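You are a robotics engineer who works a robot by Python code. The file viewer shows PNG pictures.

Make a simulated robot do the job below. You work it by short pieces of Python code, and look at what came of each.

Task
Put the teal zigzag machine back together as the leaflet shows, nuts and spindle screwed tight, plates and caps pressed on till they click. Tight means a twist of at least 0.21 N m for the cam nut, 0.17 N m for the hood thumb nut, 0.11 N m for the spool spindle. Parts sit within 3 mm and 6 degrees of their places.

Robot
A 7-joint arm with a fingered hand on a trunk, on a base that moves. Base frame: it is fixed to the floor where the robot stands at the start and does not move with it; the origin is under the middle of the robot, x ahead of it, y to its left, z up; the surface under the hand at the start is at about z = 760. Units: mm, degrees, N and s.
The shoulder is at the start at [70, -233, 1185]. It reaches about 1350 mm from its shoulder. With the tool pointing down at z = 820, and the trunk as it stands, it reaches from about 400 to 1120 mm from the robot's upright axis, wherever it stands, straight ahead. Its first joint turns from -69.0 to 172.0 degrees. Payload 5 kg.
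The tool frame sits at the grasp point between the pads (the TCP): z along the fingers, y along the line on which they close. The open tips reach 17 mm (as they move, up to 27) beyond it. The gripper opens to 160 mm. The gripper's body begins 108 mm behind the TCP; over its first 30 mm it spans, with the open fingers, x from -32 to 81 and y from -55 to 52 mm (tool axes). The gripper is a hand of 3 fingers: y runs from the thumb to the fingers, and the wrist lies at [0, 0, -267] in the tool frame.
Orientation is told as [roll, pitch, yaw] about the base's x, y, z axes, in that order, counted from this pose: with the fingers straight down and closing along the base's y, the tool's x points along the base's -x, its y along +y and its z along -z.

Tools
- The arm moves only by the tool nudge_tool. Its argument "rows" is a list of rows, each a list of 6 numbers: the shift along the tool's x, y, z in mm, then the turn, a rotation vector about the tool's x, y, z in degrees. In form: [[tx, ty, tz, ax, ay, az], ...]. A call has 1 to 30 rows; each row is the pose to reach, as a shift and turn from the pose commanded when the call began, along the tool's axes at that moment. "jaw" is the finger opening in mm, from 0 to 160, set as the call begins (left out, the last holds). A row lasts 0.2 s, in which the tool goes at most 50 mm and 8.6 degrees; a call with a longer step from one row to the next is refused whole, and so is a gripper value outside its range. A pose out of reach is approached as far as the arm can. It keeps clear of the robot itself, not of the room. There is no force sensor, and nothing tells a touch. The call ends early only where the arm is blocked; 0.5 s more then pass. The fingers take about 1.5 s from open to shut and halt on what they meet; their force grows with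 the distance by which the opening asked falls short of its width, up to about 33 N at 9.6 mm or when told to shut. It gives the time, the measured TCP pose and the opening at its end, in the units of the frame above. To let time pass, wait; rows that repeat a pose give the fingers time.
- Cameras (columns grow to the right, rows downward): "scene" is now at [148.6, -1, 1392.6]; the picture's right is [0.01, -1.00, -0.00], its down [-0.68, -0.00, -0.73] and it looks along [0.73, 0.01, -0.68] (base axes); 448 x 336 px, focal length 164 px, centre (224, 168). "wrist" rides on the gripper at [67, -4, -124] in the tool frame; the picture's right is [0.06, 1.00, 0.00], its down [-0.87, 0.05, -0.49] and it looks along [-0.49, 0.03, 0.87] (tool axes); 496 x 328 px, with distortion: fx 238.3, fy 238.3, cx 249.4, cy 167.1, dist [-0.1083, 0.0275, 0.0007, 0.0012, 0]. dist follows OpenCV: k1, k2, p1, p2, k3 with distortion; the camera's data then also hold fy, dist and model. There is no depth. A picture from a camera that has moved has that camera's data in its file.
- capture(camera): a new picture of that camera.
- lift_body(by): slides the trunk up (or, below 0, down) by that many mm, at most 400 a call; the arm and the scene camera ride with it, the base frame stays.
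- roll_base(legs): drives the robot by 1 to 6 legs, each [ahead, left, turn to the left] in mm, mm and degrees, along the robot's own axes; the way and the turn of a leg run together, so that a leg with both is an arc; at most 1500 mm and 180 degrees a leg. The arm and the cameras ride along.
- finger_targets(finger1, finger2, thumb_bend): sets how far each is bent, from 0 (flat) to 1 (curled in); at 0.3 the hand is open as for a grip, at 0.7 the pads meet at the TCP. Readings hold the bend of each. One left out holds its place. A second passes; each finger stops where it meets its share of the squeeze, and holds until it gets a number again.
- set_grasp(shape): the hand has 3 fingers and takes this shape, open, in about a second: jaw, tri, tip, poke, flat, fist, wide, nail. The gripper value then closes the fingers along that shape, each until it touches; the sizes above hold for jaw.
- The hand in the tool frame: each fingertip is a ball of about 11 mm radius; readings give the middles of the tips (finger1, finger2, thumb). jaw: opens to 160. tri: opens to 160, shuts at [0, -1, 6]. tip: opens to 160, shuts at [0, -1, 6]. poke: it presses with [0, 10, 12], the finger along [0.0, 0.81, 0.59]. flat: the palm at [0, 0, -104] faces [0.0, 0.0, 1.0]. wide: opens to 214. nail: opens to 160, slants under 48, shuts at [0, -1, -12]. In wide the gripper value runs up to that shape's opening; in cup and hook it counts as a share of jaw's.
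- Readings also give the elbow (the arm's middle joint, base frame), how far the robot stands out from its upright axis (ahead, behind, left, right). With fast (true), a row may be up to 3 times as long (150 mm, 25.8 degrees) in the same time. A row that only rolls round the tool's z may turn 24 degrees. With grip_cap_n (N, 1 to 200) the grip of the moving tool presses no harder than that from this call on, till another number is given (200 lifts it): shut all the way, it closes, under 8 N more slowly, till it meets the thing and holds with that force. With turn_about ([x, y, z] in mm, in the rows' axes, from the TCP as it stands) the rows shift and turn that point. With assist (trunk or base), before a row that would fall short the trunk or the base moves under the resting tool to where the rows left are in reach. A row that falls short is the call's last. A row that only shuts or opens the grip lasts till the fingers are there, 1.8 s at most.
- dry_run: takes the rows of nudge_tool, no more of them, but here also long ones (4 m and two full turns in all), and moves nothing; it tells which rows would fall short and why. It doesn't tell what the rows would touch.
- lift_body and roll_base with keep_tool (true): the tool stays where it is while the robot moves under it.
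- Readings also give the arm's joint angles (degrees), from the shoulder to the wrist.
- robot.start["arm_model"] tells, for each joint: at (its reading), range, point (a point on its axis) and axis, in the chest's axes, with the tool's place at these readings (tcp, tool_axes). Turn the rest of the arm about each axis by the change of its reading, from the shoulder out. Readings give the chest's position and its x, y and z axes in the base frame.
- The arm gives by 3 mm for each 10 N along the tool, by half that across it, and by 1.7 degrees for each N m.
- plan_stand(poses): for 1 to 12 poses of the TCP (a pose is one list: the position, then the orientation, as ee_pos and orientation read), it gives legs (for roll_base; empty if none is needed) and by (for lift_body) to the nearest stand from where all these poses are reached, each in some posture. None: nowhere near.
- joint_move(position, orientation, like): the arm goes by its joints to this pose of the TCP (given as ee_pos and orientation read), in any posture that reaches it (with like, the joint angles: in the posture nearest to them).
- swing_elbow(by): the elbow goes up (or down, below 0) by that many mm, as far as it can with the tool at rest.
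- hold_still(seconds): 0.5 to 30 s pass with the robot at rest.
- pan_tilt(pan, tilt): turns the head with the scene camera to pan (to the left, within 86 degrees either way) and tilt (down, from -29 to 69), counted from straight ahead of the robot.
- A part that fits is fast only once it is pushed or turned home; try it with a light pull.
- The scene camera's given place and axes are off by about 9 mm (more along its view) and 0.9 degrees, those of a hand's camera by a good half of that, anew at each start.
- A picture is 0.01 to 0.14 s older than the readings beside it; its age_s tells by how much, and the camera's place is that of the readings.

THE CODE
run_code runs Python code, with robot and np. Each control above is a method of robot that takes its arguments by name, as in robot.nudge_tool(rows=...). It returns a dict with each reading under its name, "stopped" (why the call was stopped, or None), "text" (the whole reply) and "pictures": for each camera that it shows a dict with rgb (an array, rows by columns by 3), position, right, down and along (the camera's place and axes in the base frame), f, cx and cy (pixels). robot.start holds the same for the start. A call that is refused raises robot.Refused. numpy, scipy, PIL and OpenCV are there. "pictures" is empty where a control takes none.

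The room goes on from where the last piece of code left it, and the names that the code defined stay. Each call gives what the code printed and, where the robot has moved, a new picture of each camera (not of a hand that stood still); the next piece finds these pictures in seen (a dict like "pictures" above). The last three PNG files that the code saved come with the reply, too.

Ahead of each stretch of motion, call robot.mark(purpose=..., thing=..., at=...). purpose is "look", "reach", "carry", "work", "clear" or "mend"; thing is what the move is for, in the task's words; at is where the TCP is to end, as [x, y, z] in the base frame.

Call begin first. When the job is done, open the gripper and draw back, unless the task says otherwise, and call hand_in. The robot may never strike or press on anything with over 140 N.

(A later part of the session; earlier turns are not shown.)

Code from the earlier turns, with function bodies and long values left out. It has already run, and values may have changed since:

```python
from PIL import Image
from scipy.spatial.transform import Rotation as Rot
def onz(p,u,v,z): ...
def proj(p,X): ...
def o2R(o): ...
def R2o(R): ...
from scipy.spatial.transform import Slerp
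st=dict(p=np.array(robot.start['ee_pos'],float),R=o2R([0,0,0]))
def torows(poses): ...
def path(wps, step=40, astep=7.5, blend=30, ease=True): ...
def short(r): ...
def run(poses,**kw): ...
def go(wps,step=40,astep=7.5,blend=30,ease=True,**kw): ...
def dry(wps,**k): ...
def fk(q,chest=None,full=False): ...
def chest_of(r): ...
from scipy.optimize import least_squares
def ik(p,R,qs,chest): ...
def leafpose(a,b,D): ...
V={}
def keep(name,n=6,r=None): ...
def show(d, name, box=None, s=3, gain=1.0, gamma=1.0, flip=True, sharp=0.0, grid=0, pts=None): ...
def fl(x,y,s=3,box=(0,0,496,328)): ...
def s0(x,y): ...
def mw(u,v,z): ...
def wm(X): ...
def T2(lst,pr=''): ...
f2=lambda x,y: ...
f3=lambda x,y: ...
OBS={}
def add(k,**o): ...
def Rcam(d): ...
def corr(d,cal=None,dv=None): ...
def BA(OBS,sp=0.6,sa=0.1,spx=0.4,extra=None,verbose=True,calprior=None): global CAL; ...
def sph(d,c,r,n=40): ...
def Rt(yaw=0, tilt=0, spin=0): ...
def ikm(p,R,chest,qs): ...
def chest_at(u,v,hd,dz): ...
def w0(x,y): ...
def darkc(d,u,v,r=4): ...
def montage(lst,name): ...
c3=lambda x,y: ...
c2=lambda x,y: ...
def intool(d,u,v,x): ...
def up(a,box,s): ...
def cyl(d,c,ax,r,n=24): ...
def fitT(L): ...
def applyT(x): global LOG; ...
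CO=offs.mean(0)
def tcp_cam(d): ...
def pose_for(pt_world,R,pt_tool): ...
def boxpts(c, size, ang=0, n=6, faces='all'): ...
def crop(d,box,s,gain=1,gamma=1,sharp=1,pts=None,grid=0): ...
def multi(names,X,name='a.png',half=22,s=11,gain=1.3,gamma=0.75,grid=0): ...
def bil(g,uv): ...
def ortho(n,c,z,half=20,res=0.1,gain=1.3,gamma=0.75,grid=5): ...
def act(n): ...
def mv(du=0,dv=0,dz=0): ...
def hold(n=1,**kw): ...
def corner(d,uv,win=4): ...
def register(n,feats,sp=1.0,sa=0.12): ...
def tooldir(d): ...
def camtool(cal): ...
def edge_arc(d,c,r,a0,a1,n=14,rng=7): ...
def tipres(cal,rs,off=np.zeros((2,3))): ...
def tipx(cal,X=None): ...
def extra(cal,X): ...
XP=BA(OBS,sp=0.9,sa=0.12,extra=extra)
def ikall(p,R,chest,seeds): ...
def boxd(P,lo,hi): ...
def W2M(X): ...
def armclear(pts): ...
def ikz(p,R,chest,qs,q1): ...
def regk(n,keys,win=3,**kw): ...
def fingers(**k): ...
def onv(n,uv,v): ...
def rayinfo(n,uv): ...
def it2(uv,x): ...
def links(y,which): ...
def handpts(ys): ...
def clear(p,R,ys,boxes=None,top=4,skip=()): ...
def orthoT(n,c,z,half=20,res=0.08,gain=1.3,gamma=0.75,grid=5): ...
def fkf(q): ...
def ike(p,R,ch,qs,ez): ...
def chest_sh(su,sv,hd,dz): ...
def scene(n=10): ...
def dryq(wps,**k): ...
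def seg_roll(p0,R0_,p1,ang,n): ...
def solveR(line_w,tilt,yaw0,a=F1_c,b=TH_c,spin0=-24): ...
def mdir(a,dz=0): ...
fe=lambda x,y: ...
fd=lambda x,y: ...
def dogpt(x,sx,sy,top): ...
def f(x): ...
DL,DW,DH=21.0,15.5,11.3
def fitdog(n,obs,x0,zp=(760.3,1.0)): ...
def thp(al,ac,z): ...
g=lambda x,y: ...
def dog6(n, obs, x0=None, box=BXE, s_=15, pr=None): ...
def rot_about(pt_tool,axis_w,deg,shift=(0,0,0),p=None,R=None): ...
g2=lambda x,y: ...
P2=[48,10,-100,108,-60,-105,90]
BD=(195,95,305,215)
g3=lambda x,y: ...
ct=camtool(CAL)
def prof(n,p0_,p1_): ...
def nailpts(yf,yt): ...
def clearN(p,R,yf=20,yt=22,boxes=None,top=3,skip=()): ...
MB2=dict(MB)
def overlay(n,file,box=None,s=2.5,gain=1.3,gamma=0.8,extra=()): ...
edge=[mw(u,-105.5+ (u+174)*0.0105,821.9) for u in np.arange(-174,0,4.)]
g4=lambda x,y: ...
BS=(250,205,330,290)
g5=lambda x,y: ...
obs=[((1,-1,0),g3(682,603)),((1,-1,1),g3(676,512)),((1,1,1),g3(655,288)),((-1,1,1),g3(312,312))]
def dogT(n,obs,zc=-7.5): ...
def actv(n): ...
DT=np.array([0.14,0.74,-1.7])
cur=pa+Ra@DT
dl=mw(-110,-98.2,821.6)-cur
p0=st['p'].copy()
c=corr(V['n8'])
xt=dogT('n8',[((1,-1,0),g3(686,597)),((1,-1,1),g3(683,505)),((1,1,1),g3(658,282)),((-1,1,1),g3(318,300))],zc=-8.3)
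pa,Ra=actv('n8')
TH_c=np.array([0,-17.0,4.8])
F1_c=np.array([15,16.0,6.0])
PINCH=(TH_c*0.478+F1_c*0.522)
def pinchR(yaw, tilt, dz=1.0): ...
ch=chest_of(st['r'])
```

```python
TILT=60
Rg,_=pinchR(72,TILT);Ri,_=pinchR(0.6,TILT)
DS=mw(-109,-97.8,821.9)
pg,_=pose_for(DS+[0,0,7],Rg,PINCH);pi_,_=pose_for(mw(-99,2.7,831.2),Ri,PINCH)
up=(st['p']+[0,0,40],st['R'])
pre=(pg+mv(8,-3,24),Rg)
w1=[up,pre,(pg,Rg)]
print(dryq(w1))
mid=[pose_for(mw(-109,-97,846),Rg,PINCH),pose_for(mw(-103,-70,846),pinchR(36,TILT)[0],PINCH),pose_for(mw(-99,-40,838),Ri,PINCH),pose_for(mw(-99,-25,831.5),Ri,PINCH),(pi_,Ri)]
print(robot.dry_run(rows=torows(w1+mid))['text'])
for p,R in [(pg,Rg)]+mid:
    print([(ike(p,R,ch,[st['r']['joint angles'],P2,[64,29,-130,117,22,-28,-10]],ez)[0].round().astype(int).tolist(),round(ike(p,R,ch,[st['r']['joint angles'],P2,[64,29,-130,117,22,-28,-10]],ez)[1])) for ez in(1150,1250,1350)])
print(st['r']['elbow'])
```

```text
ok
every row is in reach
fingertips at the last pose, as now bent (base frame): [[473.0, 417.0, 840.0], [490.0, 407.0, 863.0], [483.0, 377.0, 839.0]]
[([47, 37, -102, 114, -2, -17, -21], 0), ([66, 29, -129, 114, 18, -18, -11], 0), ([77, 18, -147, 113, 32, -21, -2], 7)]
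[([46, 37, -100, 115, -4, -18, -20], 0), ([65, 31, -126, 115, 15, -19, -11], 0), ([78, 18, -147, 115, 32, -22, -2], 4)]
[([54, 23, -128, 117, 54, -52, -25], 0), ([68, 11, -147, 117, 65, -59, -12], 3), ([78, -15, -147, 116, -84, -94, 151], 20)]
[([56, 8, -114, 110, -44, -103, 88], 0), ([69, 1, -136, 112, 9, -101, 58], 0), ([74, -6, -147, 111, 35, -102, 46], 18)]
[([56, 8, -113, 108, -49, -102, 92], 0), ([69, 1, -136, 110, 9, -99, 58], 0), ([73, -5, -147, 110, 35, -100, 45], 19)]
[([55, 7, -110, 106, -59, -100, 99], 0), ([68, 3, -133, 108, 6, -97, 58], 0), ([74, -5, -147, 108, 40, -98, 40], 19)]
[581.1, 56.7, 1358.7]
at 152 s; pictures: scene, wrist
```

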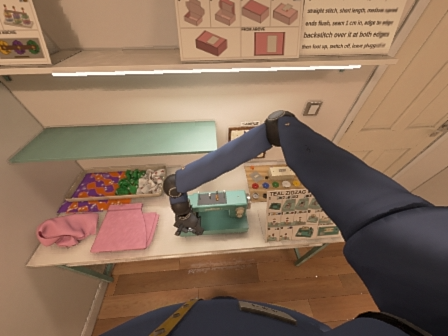

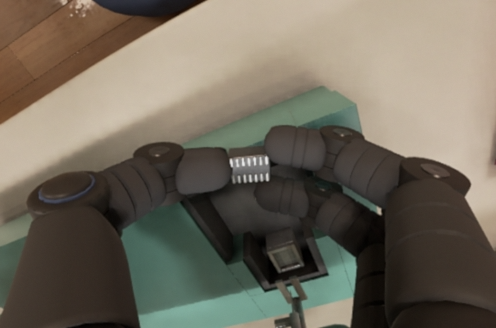

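```python
MB3=dict(MB2);MB3['dog']=((-122,-109,822),(-96,-86,833.5))
robot.mark(purpose='clear',thing='feed dog',at=[float(x) for x in st['p']+[0,0,40]])
hold(1,jaw=29,grip_cap_n=20)
p0=st['p'].copy()
run([(p0+[0,0,dz],st['R']) for dz in(4,16,32,44)])
keep('n9',8);show(V['n9'],'a.png',None,2.5,gain=1.2,gamma=0.8)
pre=(pg+mv(8,-3,26),Rg)
sw=[(0.5*(st['p']+pre[0])+mv(0,-6,10),Slerp([0,1],Rot.from_matrix([st['R'],Rg]))(0.5).as_matrix()),pre]
for p,R in path(sw): print(wm(p).round(),clear(p,R,(41,41,-42),boxes=MB3,top=3))
print(dryq(sw))
```

```text
t=153.8 pos=[390.6, 389.3, 819.8] ori=[0.0, 0.0, -11.7] w=32.0 stop=None err [ 1.75 -2.18 -0.14] [ 0.  0. -0.]
t=155.0 pos=[389.9, 391.3, 863.6] ori=[0.0, 0.0, -11.7] w=28.3 stop=None err [ 1.05 -0.18 -0.34] [ 0.  0. -0.]
[-111. -100.  865.] [(22.6, 'dog', 'th0'), (25.1, 'bedF', 'th0'), (27.6, 'bedL', 'f10')]
[-110. -100.  866.] [(22.4, 'dog', 'th0'), (23.0, 'bedF', 'th0'), (25.5, 'bedR', 'th0')]
[-109. -101.  868.] [(21.3, 'bedF', 'th0'), (22.4, 'dog', 'th0'), (23.5, 'bedR', 'th0')]
[-108. -102.  869.] [(20.3, 'bedF', 'th0'), (22.3, 'bedR', 'th0'), (22.5, 'dog', 'th0')]
[-107. -103.  871.] [(19.8, 'bedF', 'th0'), (21.8, 'bedR', 'th0'), (22.4, 'dog', 'th0')]
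[-106. -104.  872.] [(19.7, 'bedF', 'th0'), (21.8, 'bedR', 'th0'), (22.1, 'dog', 'th0')]
[-105. -104.  873.] [(19.3, 'bedF', 'th0'), (21.2, 'dog', 'th0'), (21.8, 'bedR', 'th0')]
[-104. -104.  872.] [(17.7, 'bedF', 'th0'), (19.2, 'dog', 'th0'), (20.0, 'ledF', 'th0')]
[-103. -103.  871.] [(16.8, 'dog', 'th0'), (16.9, 'bedF', 'th0'), (18.3, 'ledF', 'th0')]
[-102. -102.  869.] [(15.4, 'dog', 'th0'), (17.4, 'bedF', 'th0'), (17.8, 'ledF', 'th0')]
[-101. -101.  868.] [(15.0, 'dog', 'th0'), (18.6, 'ledF', 'th0'), (19.0, 'bedF', 'th0')]
[-100.  -99.  866.] [(15.4, 'dog', 'th0'), (20.2, 'ledR', 'th0'), (20.3, 'ledF', 'th0')]
[-99. -98. 865.] [(16.6, 'dog', 'th0'), (21.2, 'ledR', 'th0'), (21.4, 'bedR', 'th0')]
[-99. -98. 864.] [(17.5, 'dog', 'th0'), (20.9, 'arm', 'th2'), (21.7, 'bedR', 'th0')]
ok
at 155 s; pictures: scene, wrist, a.png
```

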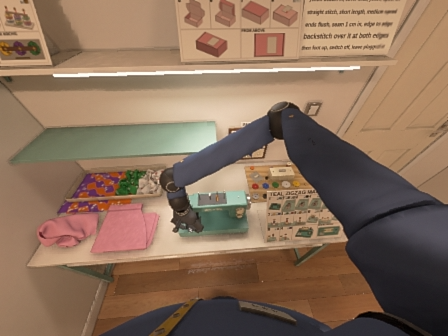

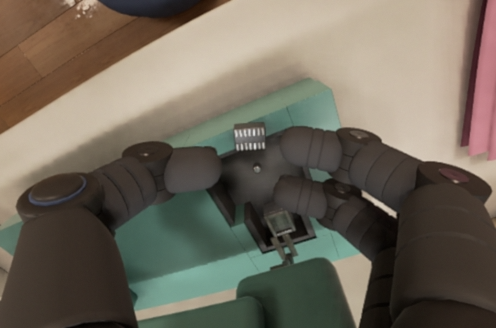

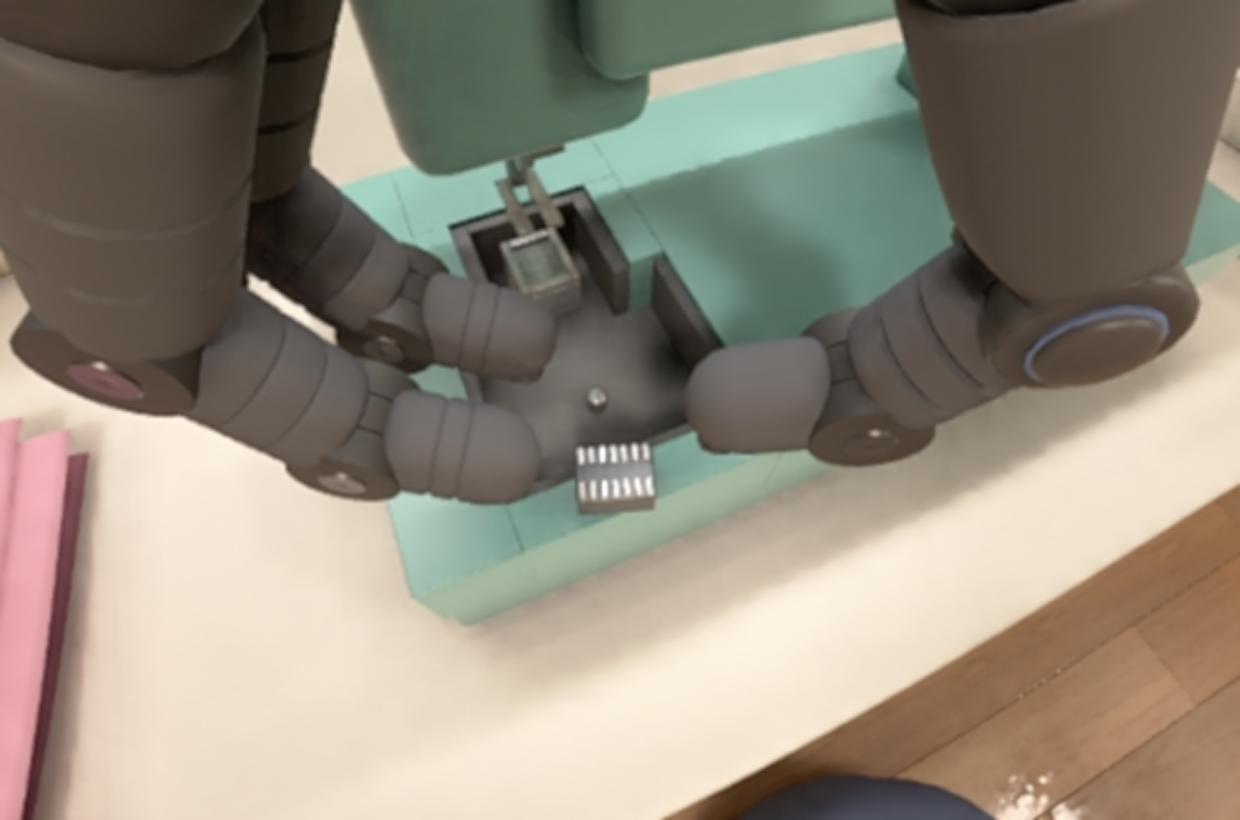

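```python
robot.mark(purpose='reach',thing='feed dog',at=[float(x) for x in pg])
go(sw,jaw=50,grip_cap_n=30)
print(st['r']['fingertips'],st['r']['bend'],st['r']['joint angles'],armclear(fk(st['r']['joint angles'],chest_of(st['r']),True)[2]))
fingers(finger1=0.635,finger2=0.24,thumb_bend=0.635)
keep('n10',8);show(V['n10'],'a.png',None,2.5,gain=1.2,gamma=0.8)
```

```text
t=158.3 pos=[394.8, 379.3, 862.9] ori=[34.6, -52.4, 46.4] w=49.6 stop=None err [ 1.68 -0.7  -0.84] [-0.15 -0.08 -0.08]
[[15.3, 36.7, -9.7], [-14.9, 35.1, -10.1], [0.1, -36.8, -11.8]] [0.61, 0.61, 0.46] [64.0, 32.4, -124.1, 116.9, 12.9, -19.4, -12.7] (148, 103)
t=159.5 pos=[394.8, 379.2, 863.0] ori=[34.7, -52.4, 46.3] w=22.0 stop=None [0.68, 0.5, 0.63] [[14.4, 18.9, 2.3], [-14.5, 51.9, 2.0], [-0.1, -14.3, -6.6]]
at 159 s; pictures: scene, wrist, a.png
```

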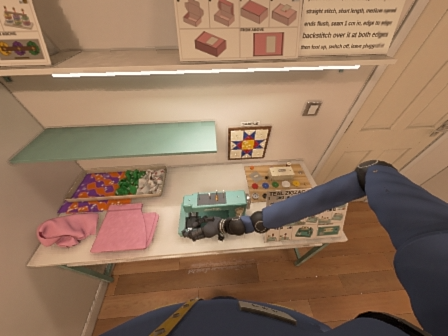

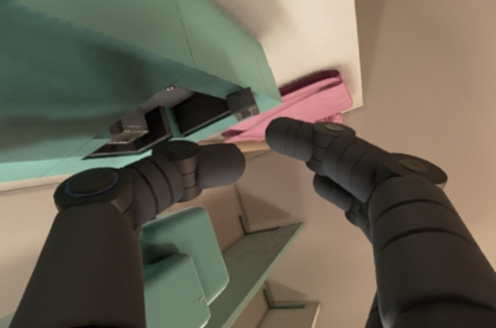

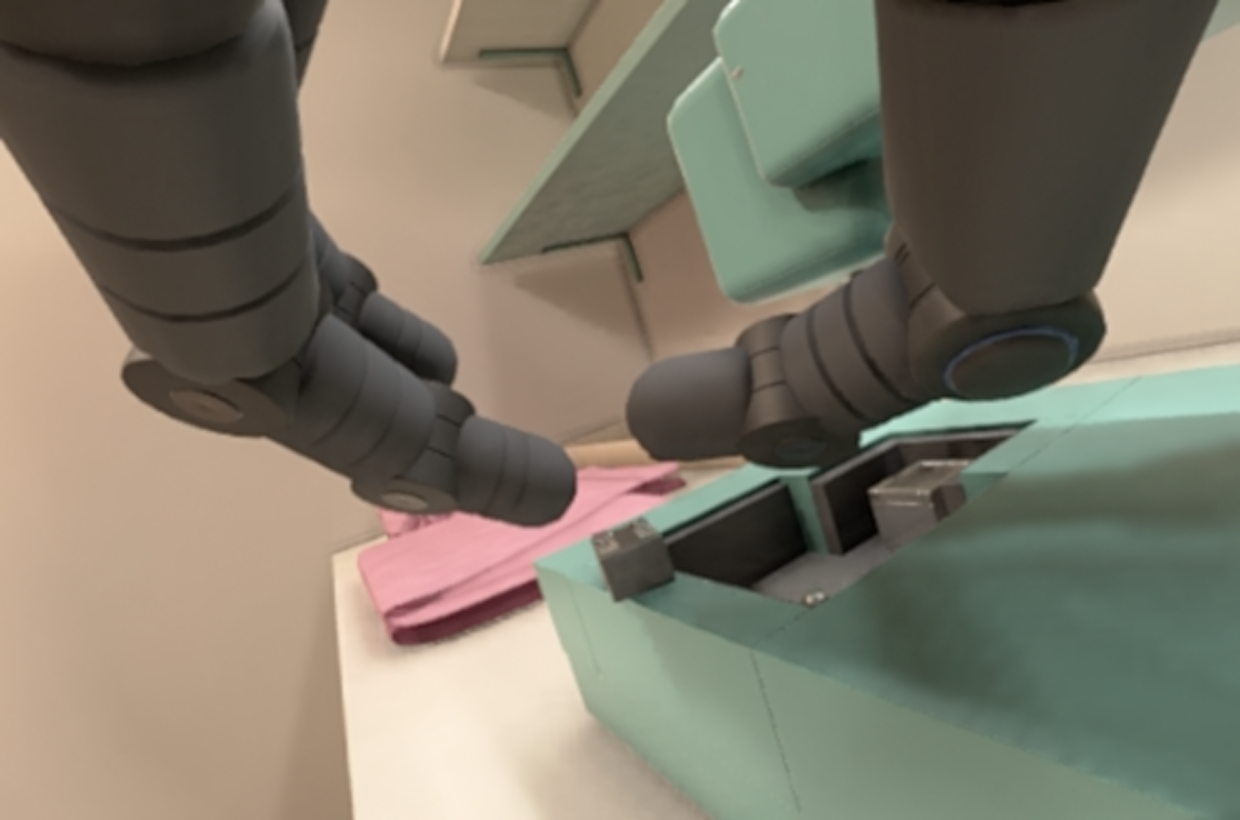

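```python
overlay('n10','a.png',(70,50,300,175),6,gain=1.5,gamma=0.7)
B9=(215,65,345,185);overlay('n9','b.png',B9,8,gain=1.2,gamma=0.8)
```

```text
at 159 s; pictures: a.png, b.png
```

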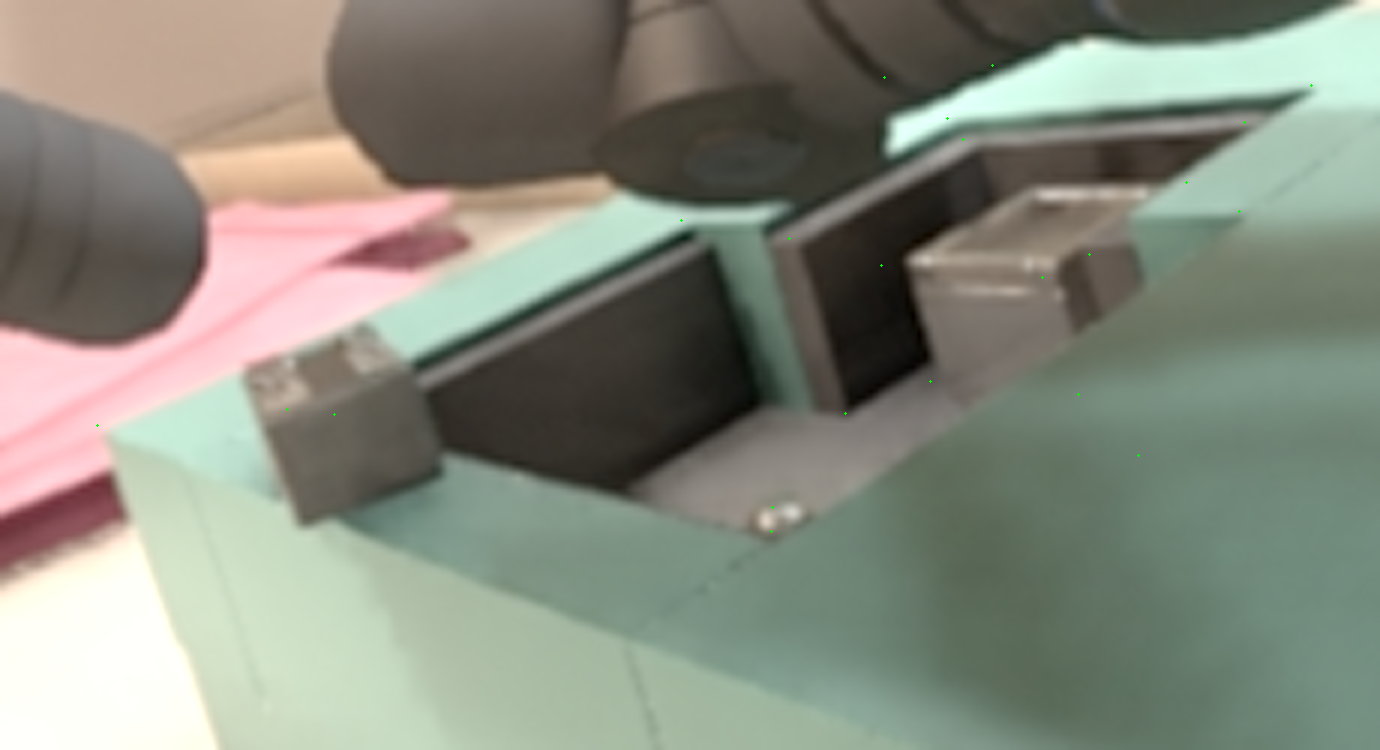

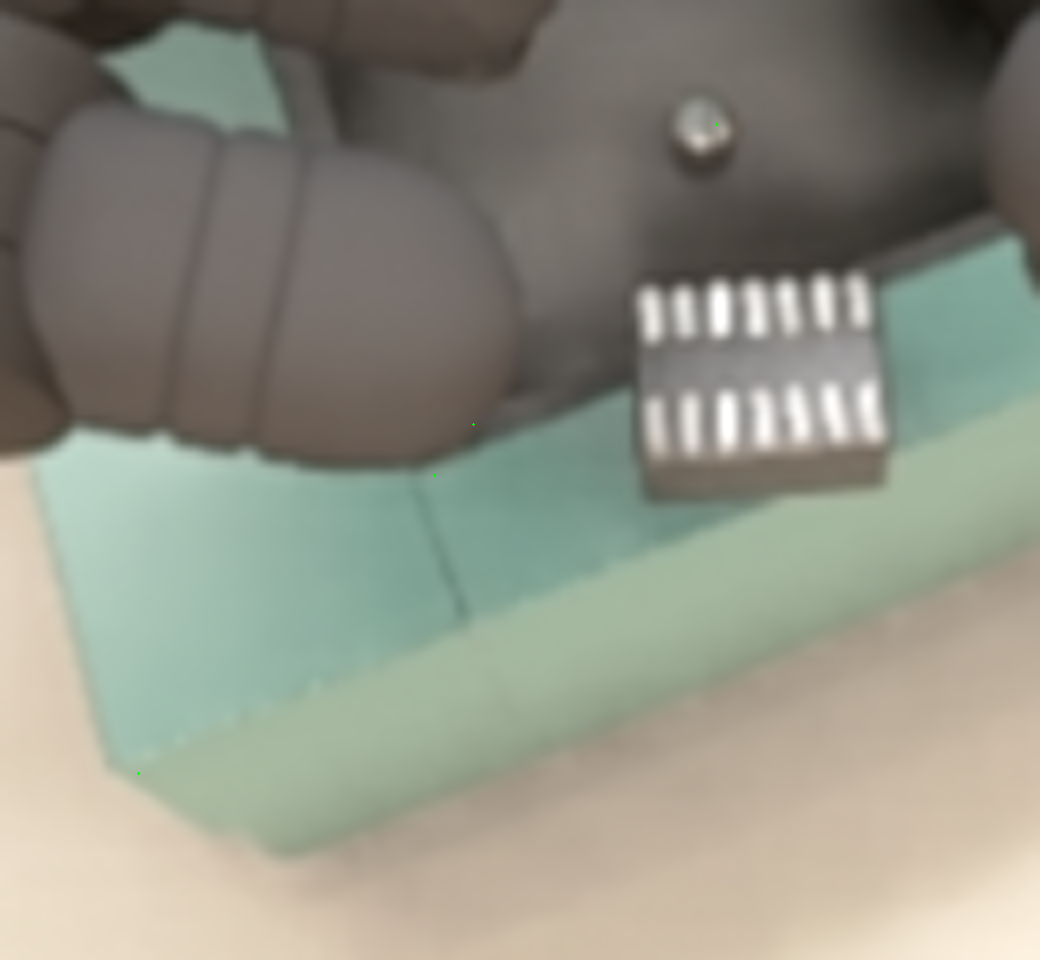

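```python
BA10=(70,50,300,175);g10=lambda x,y:np.array(fl(x,y,6,BA10));g9=lambda x,y:np.array(fl(x,y,8,B9));gF=lambda x,y:np.array(fl(x,y,2.5))
O2={'n7':dict(nBL=g4(224,254),nBR=g4(529,168),wBR=g4(709,307),lFRb=g4(600,460),bedFL=g4(112,1083),lBL=g4(272,272),lBR=g4(507,208),tBL=g5(355,505),tBR=g5(682,410),tFR=g5(828,690),tFL=g5(490,800),fL=g5(450,402),fR=g5(730,320)),
'n8':dict(nBL=g4(207,175),nBR=g4(528,89),wBR=g4(719,225),lFRb=g4(603,392),bedFL=g4(70,1030),lBL=g4(257,193),lBR=g4(503,129),tBL=g4(327,218),tBR=g4(457,183),tFR=g4(515,289),tFL=g4(380,331)),
'n9':dict(pin=g9(702,128),bedFL=g9(110,765),nBL=gF(448,225),nBR=gF(585,186),wBR=gF(665,253),lFRb=gF(618,315),d0=g9(886,485),d1=g9(645,503),d2=g9(888,440),d3=g9(640,457),d4=g9(872,272),d5=g9(636,285)),
'n10':dict(bedFL=g10(108,437),wBL=g10(697,226),wFR=g10(772,541),wBR=g10(1243,217),nBR=g10(1313,92),nBL=g10(955,122),lFLb=g10(845,415),pin=g10(778,512),tFL=g10(906,258),tFR=g10(1060,262),tBL=g10(1036,186),d0=g10(298,528),d2=g10(262,412),d3=g10(240,366),d4=g10(402,360),d5=g10(364,322),d6=g10(446,474))}
def miniBA(O,prior,free,sp=1.0,sa=0.12,spr=0.5):
    vs=list(O);ks=sorted({k for v in O.values() for k in v})
    X0=np.array([free[k] if k in free else prior[k] for k in ks]);sg=np.array([30 if k in free else spr for k in ks])
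    def f(x):
        dv=x[:6*len(vs)].reshape(-1,6);X=X0+x[6*len(vs):].reshape(-1,3);r=[]
        for i,n in enumerate(vs):
            idx=[ks.index(k) for k in O[n]];r.append(((proj(corr(V[n],None,dv[i]),X[idx])-np.array(list(O[n].values())))/0.4).ravel());r.append(dv[i,:3]/sp);r.append(dv[i,3:]/sa)
        r.append(((X-X0)/sg[:,None]).ravel());return np.concatenate(r)
    s=least_squares(f,np.zeros(6*len(vs)+3*len(ks)),loss='soft_l1');x=s.x
    X=X0+x[6*len(vs):].reshape(-1,3);sd=np.sqrt(np.diag(np.linalg.inv(s.jac.T@s.jac)))[6*len(vs):].reshape(-1,3)
    for i,n in enumerate(vs):
        V[n]['dv']=x[6*i:6*i+6];e=proj(corr(V[n]),X[[ks.index(k) for k in O[n]]])-np.array(list(O[n].values()));print(n,V[n]['dv'],'rms',np.sqrt((e**2).mean()).round(2),'max',list(O[n])[np.abs(e).max(1).argmax()],np.abs(e).max().round(1))
    for k,p,d in zip(ks,X,sd): print(k,wm(p).round(1),d.round(1))
    return dict(zip(ks,X))
fr=dict(bedFL=XP['bedFL'],fL=XP['fL'],fR=XP['fR'],**{k:mw(-99,2,813) for k in('tBL','tBR','tFR','tFL')},**{'d%d'%i:mw(-109,-98,828) for i in range(7)})
XB=miniBA(O2,XP,fr)
```

```text
n7 [ 0.32 -0.79  0.11 -0.02 -0.02  0.  ] rms 0.14 max nBR 0.3
n8 [-0.06 -0.58  0.5   0.02 -0.01 -0.07] rms 0.13 max tFR 0.2
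n9 [-0.59 -1.03  0.06 -0.05 -0.04 -0.01] rms 0.32 max d5 0.7
n10 [0.34 0.7  0.45 0.02 0.05 0.08] rms 0.27 max wBL 0.7
bedFL [-173.6 -105.4  820. ] [0.4 0.4 0.6]
d0 [-102.6 -108.8  822.5] [0.4 0.4 0.4]
d1 [-123.1 -102.8  825.4] [10.   0.5 28.6]
d2 [-103.1 -108.5  834.4] [0.4 0.4 0.4]
d3 [-122.7 -101.9  834.5] [0.4 0.4 0.4]
d4 [-98.1 -94.5 834.7] [0.4 0.4 0.4]
d5 [-117.6  -87.8  834.8] [0.5 0.4 0.5]
d6 [-102.7  -91.6  820.3] [ 6.3 28.1 10.4]
fL [-107.7   -6.7  839. ] [23.5  1.8 18.7]
fR [-90.5  -6.2 838.8] [23.8  0.9 18.3]
lBL [-120.8   19.4  820.1] [0.4 0.3 0.4]
lBR [-77.7  20.7 819. ] [0.4 0.3 0.4]
lFLb [-121.2  -19.5  792.5] [0.4 0.5 0.4]
lFRb [-76.  -18.9 792. ] [0.4 0.3 0.4]
nBL [-127.5   25.6  821.6] [0.5 0.3 0.4]
nBR [-71.2  25.8 821.8] [0.5 0.3 0.3]
pin [-98.9 -54.6 798.9] [0.3 0.4 0.3]
tBL [-110.8   19.   812.3] [0.6 0.4 0.5]
tBR [-86.9  20.5 811.1] [7.1 0.4 5.4]
tFL [-110.7  -11.4  812.6] [0.5 0.4 0.5]
tFR [-87.6 -10.4 812.2] [0.5 0.3 0.5]
wBL [-140.4  -20.4  821.3] [0.9 0.7 0.5]
wBR [-57.1 -20.  821.9] [0.3 0.3 0.3]
wFR [-56.4 -90.5 822.1] [0.4 0.5 0.3]
at 159 s; pictures: none, as the robot has not moved
```

```python
for k in ('tBL','tFL','tFR','wBL','nBL','nBR','lFLb','lFRb','bedFL'): XP[k]=XB[k]
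XP['bedFL']=mw(-173.8,-106.0,821.5)
DS=mw(-110.4,-98.2,822.1);Rg,_=pinchR(71.2,TILT)
pg,_=pose_for(DS+[0,0,7.3],Rg,PINCH)
pa,Ra=actv('n10');off=st['p']-pa;print(off,Rot.from_matrix(Ra@st['R'].T).as_rotvec(degrees=True))
go([(pg+off+[0,0,17],Rg)],step=3)
print(st['r']['fingertips'],st['r']['bend'])
keep('n11',8);show(V['n11'],'a.png',(140,70,360,220),6,gain=1.5,gamma=0.7)
```

```text
[-1.95  1.04  1.74] [-0.05  0.   -0.05]
t=161.2 pos=[393.3, 388.1, 856.2] ori=[34.9, -52.5, 45.7] w=38.0 stop=None err [ 1.94 -2.65 -0.78] [ 0.05 -0.01  0.25]
[[15.0, 23.7, 5.4], [-15.0, 87.2, 6.5], [0.2, -25.7, 4.7]] [0.63, 0.32, 0.63]
at 161 s; pictures: scene, wrist, a.png
```

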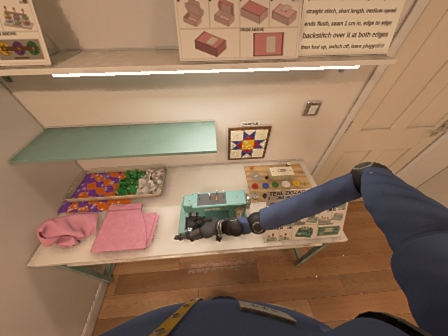

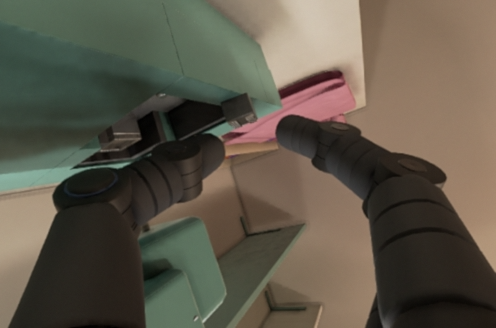

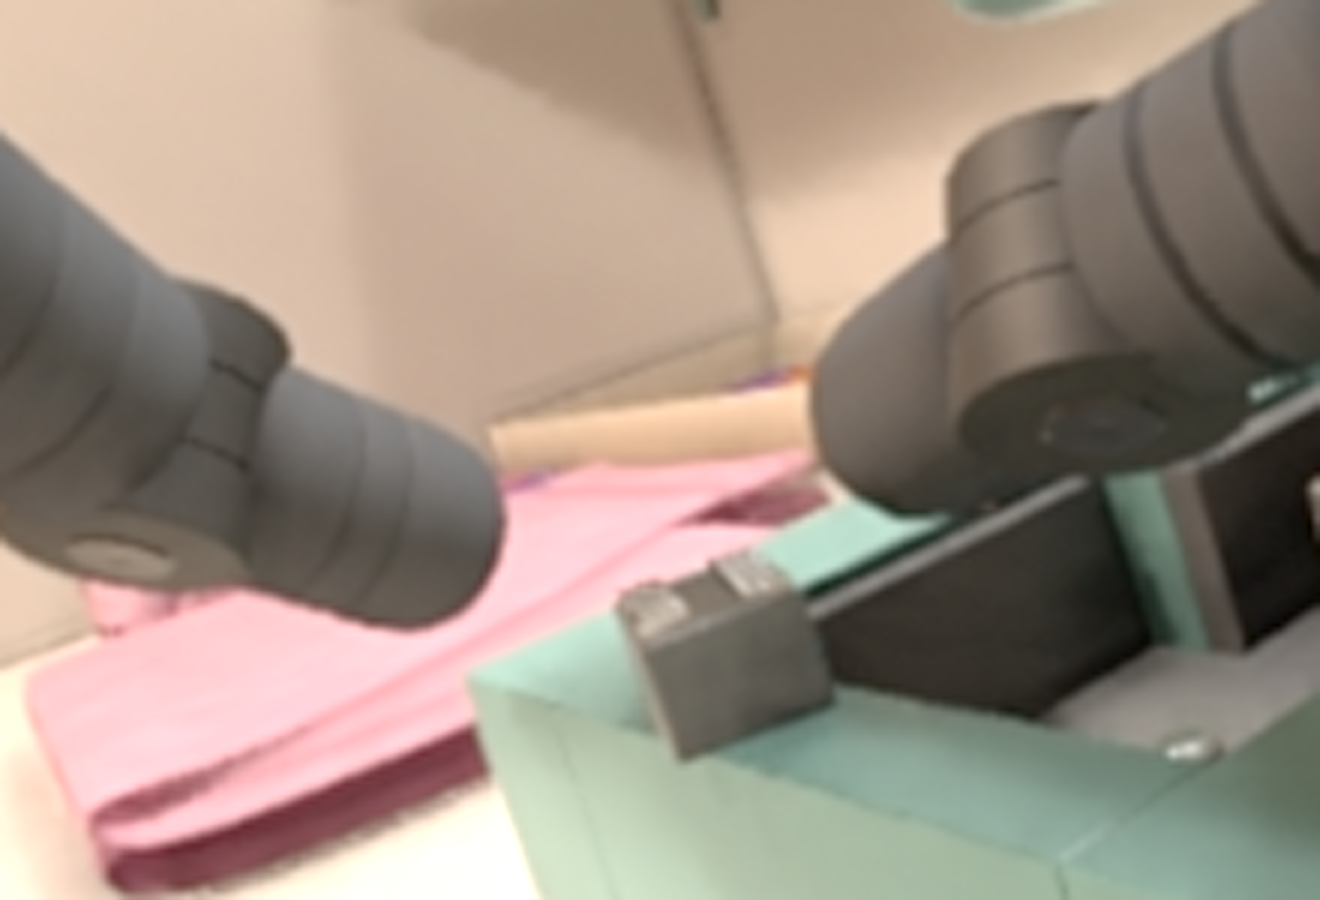

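```python
DL,DW,DH=20.8,15.2,12.0
XD=np.r_[-110.4,-98.2,822.3,-18.8]
dp=lambda *s:dogpt(np.r_[XD,DL,DW,DH],*s)
B11=(140,70,360,220);g11=lambda x,y:np.array(fl(x,y,6,B11))
register('n11',[(dp(1,-1,0),g11(680,763)),(dp(1,1,0),g11(838,703)),(dp(1,-1,1),g11(638,634)),(dp(1,1,1),g11(792,580)),(dp(-1,1,1),g11(752,548)),(dp(-1,-1,1),g11(614,594)),(XP['bedFL'],g11(467,675)),(XP['lFLb'],g11(1243,652)),(XP['pin'],g11(1190,742)),(XP['wFR'],g11(1200,768))])
def tipsdog(n,XD=None):
    pa,Ra=actv(n);a=np.radians(XD[3]);out=[]
    for t in list(V[n]['tips'][[0,2]])+[F1_c,TH_c]:
        m=wm(pa+Ra@t)-XD[:3];out.append([m[0]*np.cos(a)+m[1]*np.sin(a),-m[0]*np.sin(a)+m[1]*np.cos(a),m[2]])
    print(np.array(out).round(1))
tipsdog('n11',XD)
pa,Ra=actv('n11');off=st['p']-pa;print(off)
p0=st['p'].copy();dl=pg+off-p0
run([(p0+dl*np.array([a,a,b]),Rg) for a,b in((0.6,0.25),(1,0.6),(1,0.87),(1,1))])
print(st['r']['fingertips'],st['r']['bend'])
keep('n12',8);show(V['n12'],'a.png',B11,6,gain=1.5,gamma=0.7)
```

```text
n11 dv [ 0.77 -0.82 -0.2  -0.01  0.06  0.15] res [-0.1  0.5  0.6  0.1 -0.3 -0.6 -0.6 -0.3  0.5 -0.   0.  -0.3  0.6  0.8 -0.1 -0.1  1.3 -0.9 -2.2  2.1]
[[  0.6 -24.5  27.4]
 [  2.9  26.8  22.2]
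 [  1.4 -17.4  24.4]
 [  1.2  18.8  25.3]]
[-1.77  2.32  1.02]
t=162.3 pos=[393.7, 390.9, 839.0] ori=[34.9, -52.5, 45.7] w=38.0 stop=None err [ 2.17 -1.13 -0.27] [ 0.05 -0.01  0.25]
[[15.0, 23.7, 5.4], [-14.6, 98.4, 2.8], [0.2, -25.7, 4.7]] [0.63, 0.24, 0.63]
at 162 s; pictures: scene, wrist, a.png
```

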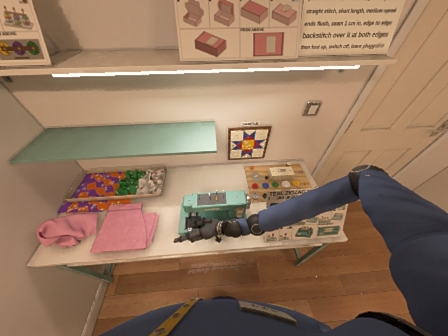

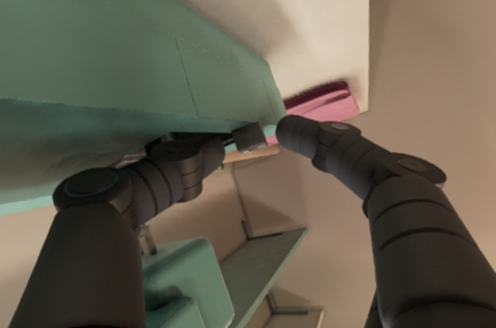

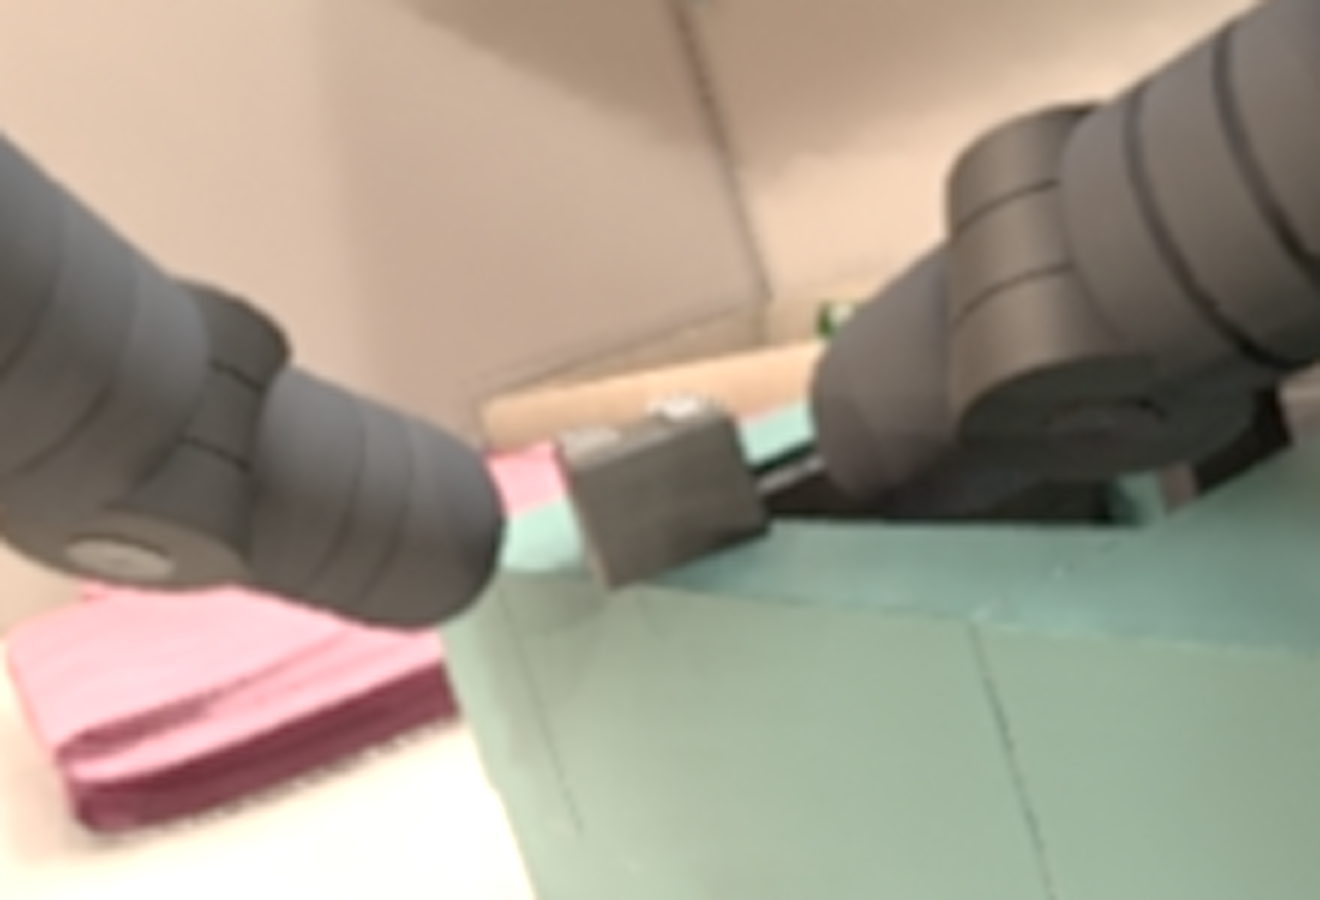

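```python
register('n12',[(dp(1,-1,0),g11(609,591)),(dp(1,1,0),g11(774,531)),(dp(1,-1,1),g11(562,447)),(dp(1,1,1),g11(727,400)),(XP['wFR'],g11(1160,524))])
tipsdog('n12',XD)
pa,Ra=actv('n12');print(st['p']-pa, st['p']-np.array(st['r']['ee_pos']))
show(V['n12'],'a.png',(215,110,290,170),16,gain=1.6,gamma=0.7,pts=[proj(corr(V['n12']),dp(a,b,t))[0] for a in(-1,1) for b in(-1,1) for t in(0,10.7/12,1)])
```

```text
n12 dv [ 1.78  4.24  0.15  0.02  0.01 -0.03] res [ 0.2  0.6  0.4  0.2 -0.5 -1.5 -0.5 -0.   0.1 -0. ]
[[ -4.9 -22.8   8.9]
 [ -2.4  28.4   3.8]
 [ -4.1 -15.8   5.9]
 [ -4.2  20.5   6.9]]
[-3.67 -1.67  1.75] [-2.17  1.13  0.27]
at 162 s; pictures: a.png
```

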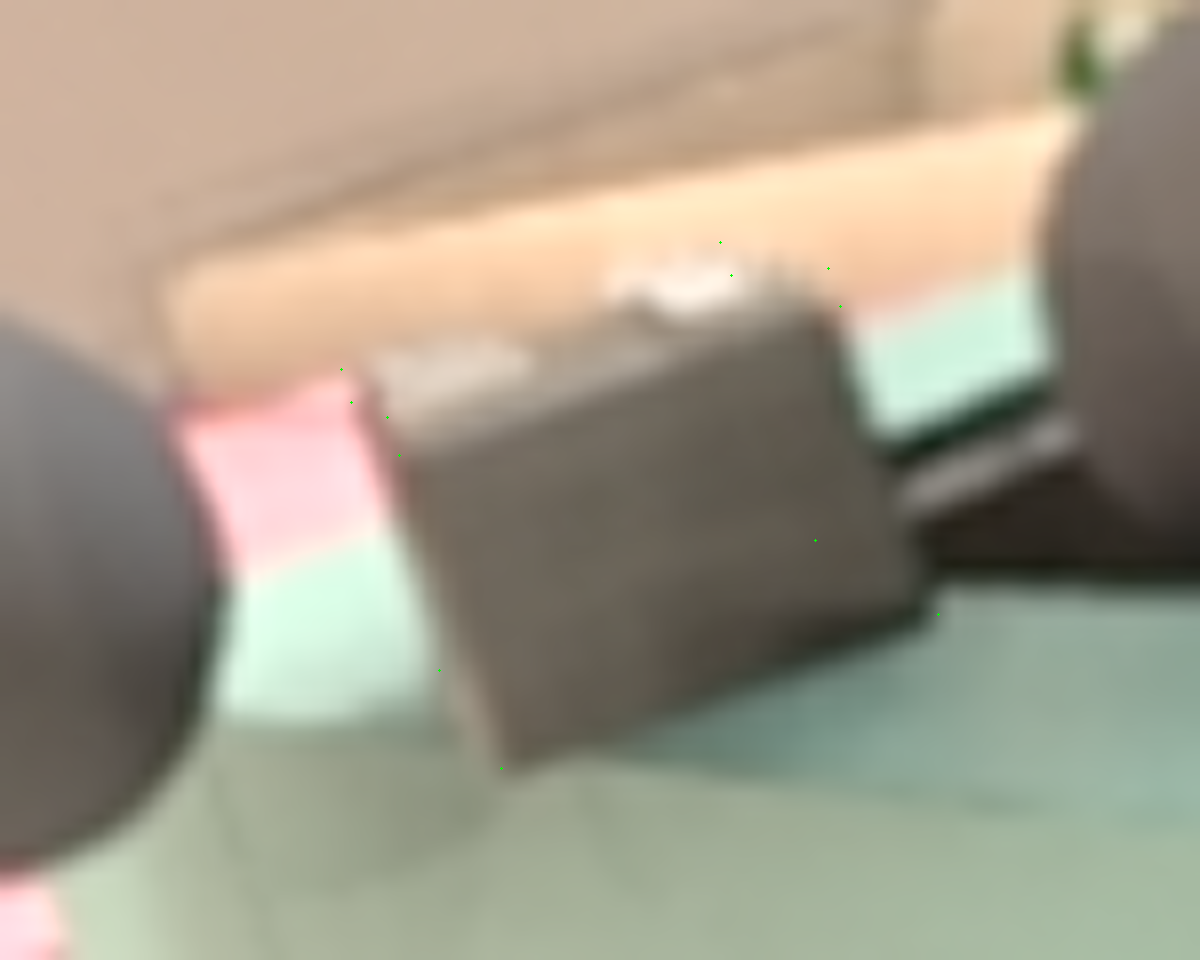

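```python
B12=(215,110,290,170);g12=lambda x,y:np.array(fl(x,y,16,B12))
c10=corr(V['n10']);c11=corr(V['n11'])
seam10=onz(c10,*g10(625,637),821.9);seam11=onz(c11,*g11(1058,860),821.9);print(wm(seam10),wm(seam11))
XP['seamR']=mw(-56.3,-105.0,821.9)
register('n12',[(dp(1,-1,0),g12(505,785)),(dp(1,1,0),g12(940,620)),(dp(1,-1,10.7/12),g12(405,462)),(dp(1,1,10.7/12),g12(842,308)),(0.5*(seam10+seam11),g11(970,618))])
tipsdog('n12',XD);pa,Ra=actv('n12');print(st['p']-pa)
```

```text
[ -56.61 -105.4   821.9 ] [ -56.35 -105.35  821.9 ]
n12 dv [ 1.21  0.52  0.98  0.02 -0.01  0.02] res [-0.1  1.1  0.6  0.1 -0.2 -0.2  0.4 -0.7 -0.3  0.1]
[[ -1.2 -23.2   9.7]
 [  1.3  28.    4.6]
 [ -0.3 -16.1   6.7]
 [ -0.4  20.1   7.7]]
[-2.99  2.02  0.9 ]
at 162 s; pictures: none, as the robot has not moved
```

```python
run([(st['p']+mv(-0.3,-0.9,0),st['R'])],grip_cap_n=12)
fingers(finger1=0.72,thumb_bend=0.72)
keep('n13',8);show(V['n13'],'a.png',B12,16,gain=1.6,gamma=0.7)
```

```text
t=162.9 pos=[392.5, 392.2, 838.1] ori=[34.9, -52.5, 45.7] w=38.0 stop=None err [ 1.92  0.11 -1.17] [ 0.05 -0.01  0.25]
t=164.2 pos=[392.6, 392.2, 838.1] ori=[34.8, -52.4, 45.7] w=18.6 stop=None [0.65, 0.24, 0.7] [[14.9, 19.1, 6.8], [-14.6, 98.4, 2.8], [0.1, -10.6, 4.9]]
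at 164 s; pictures: scene, wrist, a.png
```

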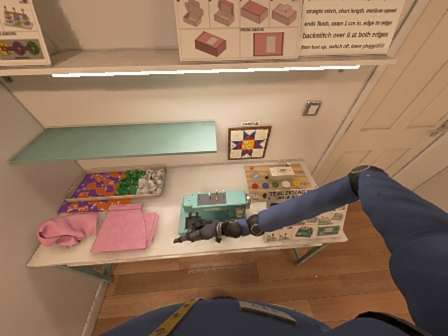

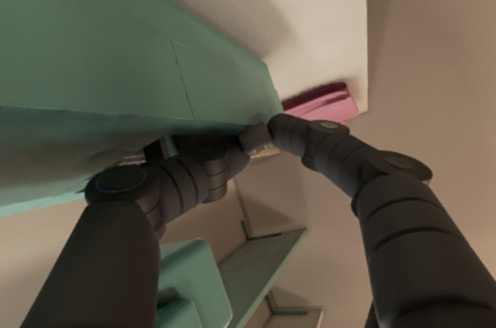

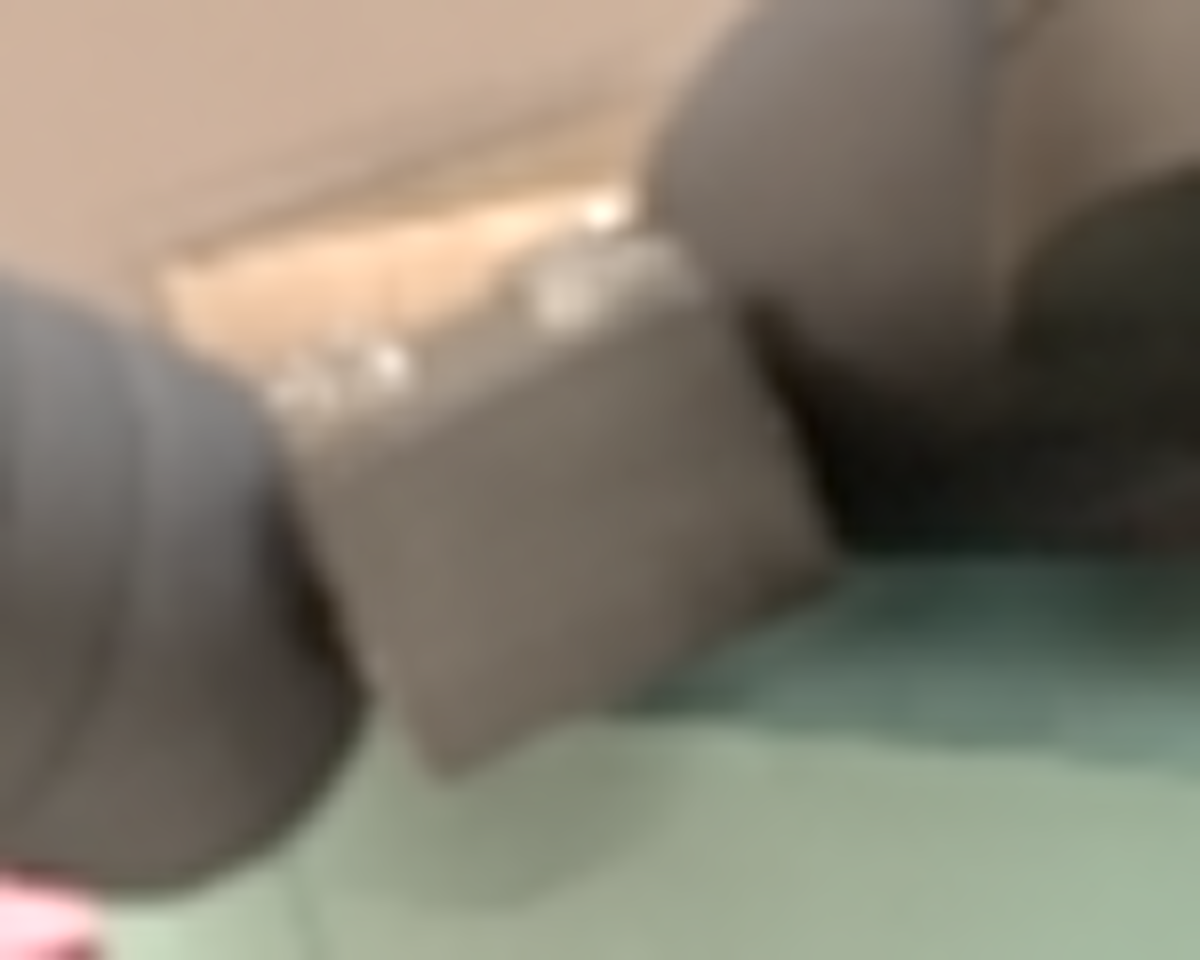

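```python
hb=10.7/12
obs=[((1,-1,0),g12(445,788)),((1,1,0),g12(848,562)),((1,-1,hb),g12(308,508)),((1,1,hb),g12(718,285)),((1,1,1),g12(690,240))]
pa,Ra=actv('n12');a=np.radians(XD[3]);Rdw=np.c_[mv(np.cos(a),np.sin(a),0),mv(-np.sin(a),np.cos(a),0),[0,0,1]]
x0=np.r_[Ra.T@(mw(XD[0],XD[1],XD[2]+DH/2)-pa),Rot.from_matrix(Ra.T@Rdw).as_rotvec(degrees=True)]
def dog7(n,obs,x0,sp=(3,3,1),sa=4):
    d=V[n];R0_=Rot.from_rotvec(x0[3:],degrees=True).as_matrix()
    def pose(x): return x0[:3]+R0_@x[:3],R0_@Rot.from_rotvec(x[3:],degrees=True).as_matrix()
    def f(x):
        c_,Rd=pose(x);return np.r_[np.ravel([proj(ct,c_+Rd@np.array([s[0]*DL/2,s[1]*DW/2,(s[2]-0.5)*DH]))[0]-uv for s,uv in obs])/0.4,x[0]/sp[2],x[1]/sp[0],x[2]/sp[1],x[3]/15,x[4:]/sa]
    s=least_squares(f,np.zeros(6));c_,Rd=pose(s.x);print(n,'change',s.x,'res',s.fun[:2*len(obs)].round(1))
    Mw=np.array([mv(1,0,0),mv(0,1,0),mv(0,0,1)]);print('  tool centre',c_,' world axes rows(long,across,up)\n',(Mw@st['R']@Rd).T)
    for t in d['tips'][[0,2]]: print('   tip in dog frame (from base)',Rd.T@(t-c_)+[0,0,DH/2])
    return np.r_[c_,Rot.from_matrix(Rd).as_rotvec(degrees=True)]
xg=dog7('n13',obs,x0)
```

```text
n13 change [ 0.7  -3.23  1.76  9.48  2.11  1.2 ] res [-1.3  0.7 -0.5 -0.3  0.5  1.1  1.4  0.1 -0.3 -1.6]
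  tool centre [9.63 4.29 4.33]  world axes rows(long,across,up)
 [[ 0.95 -0.3  -0.04]
 [ 0.3   0.94  0.16]
 [-0.02 -0.17  0.99]]
   tip in dog frame (from base) [ -2.66 -15.53   8.24]
   tip in dog frame (from base) [-1.97 17.55  5.11]
at 164 s; pictures: none, as the robot has not moved
```

```python
ims=[];FB={}
for n in('m1','m2','m3','n7','n8','n9'):
    uv=proj(corr(V[n]),mw(-99,0,837))[0];b=(int(uv[0])-22,int(uv[1])-20,int(uv[0])+22,int(uv[1])+20);FB[n]=b
    show(V[n],'t.png',b,11,gain=1.4,gamma=0.8,sharp=0.8);ims.append(np.array(Image.open('t.png')));print(n,b,wm(corr(V[n])['position']).round(),ims[-1].shape)
Image.fromarray(np.vstack([np.hstack(ims[:3]),np.hstack(ims[3:])])).save('a.png')
import os;os.remove('t.png')
```

```text
m1 (298, 157, 342, 197) [   9. -170. 1116.] (440, 484, 3)
m2 (244, 188, 288, 228) [ -70. -169. 1043.] (440, 484, 3)
m3 (214, 196, 258, 236) [-102. -171.  957.] (440, 484, 3)
n7 (264, 244, 308, 284) [-133. -153.  957.] (440, 484, 3)
n8 (265, 263, 309, 303) [-134. -156.  942.] (440, 484, 3)
n9 (259, 220, 303, 260) [-135. -157.  985.] (440, 484, 3)
at 164 s; pictures: a.png
```

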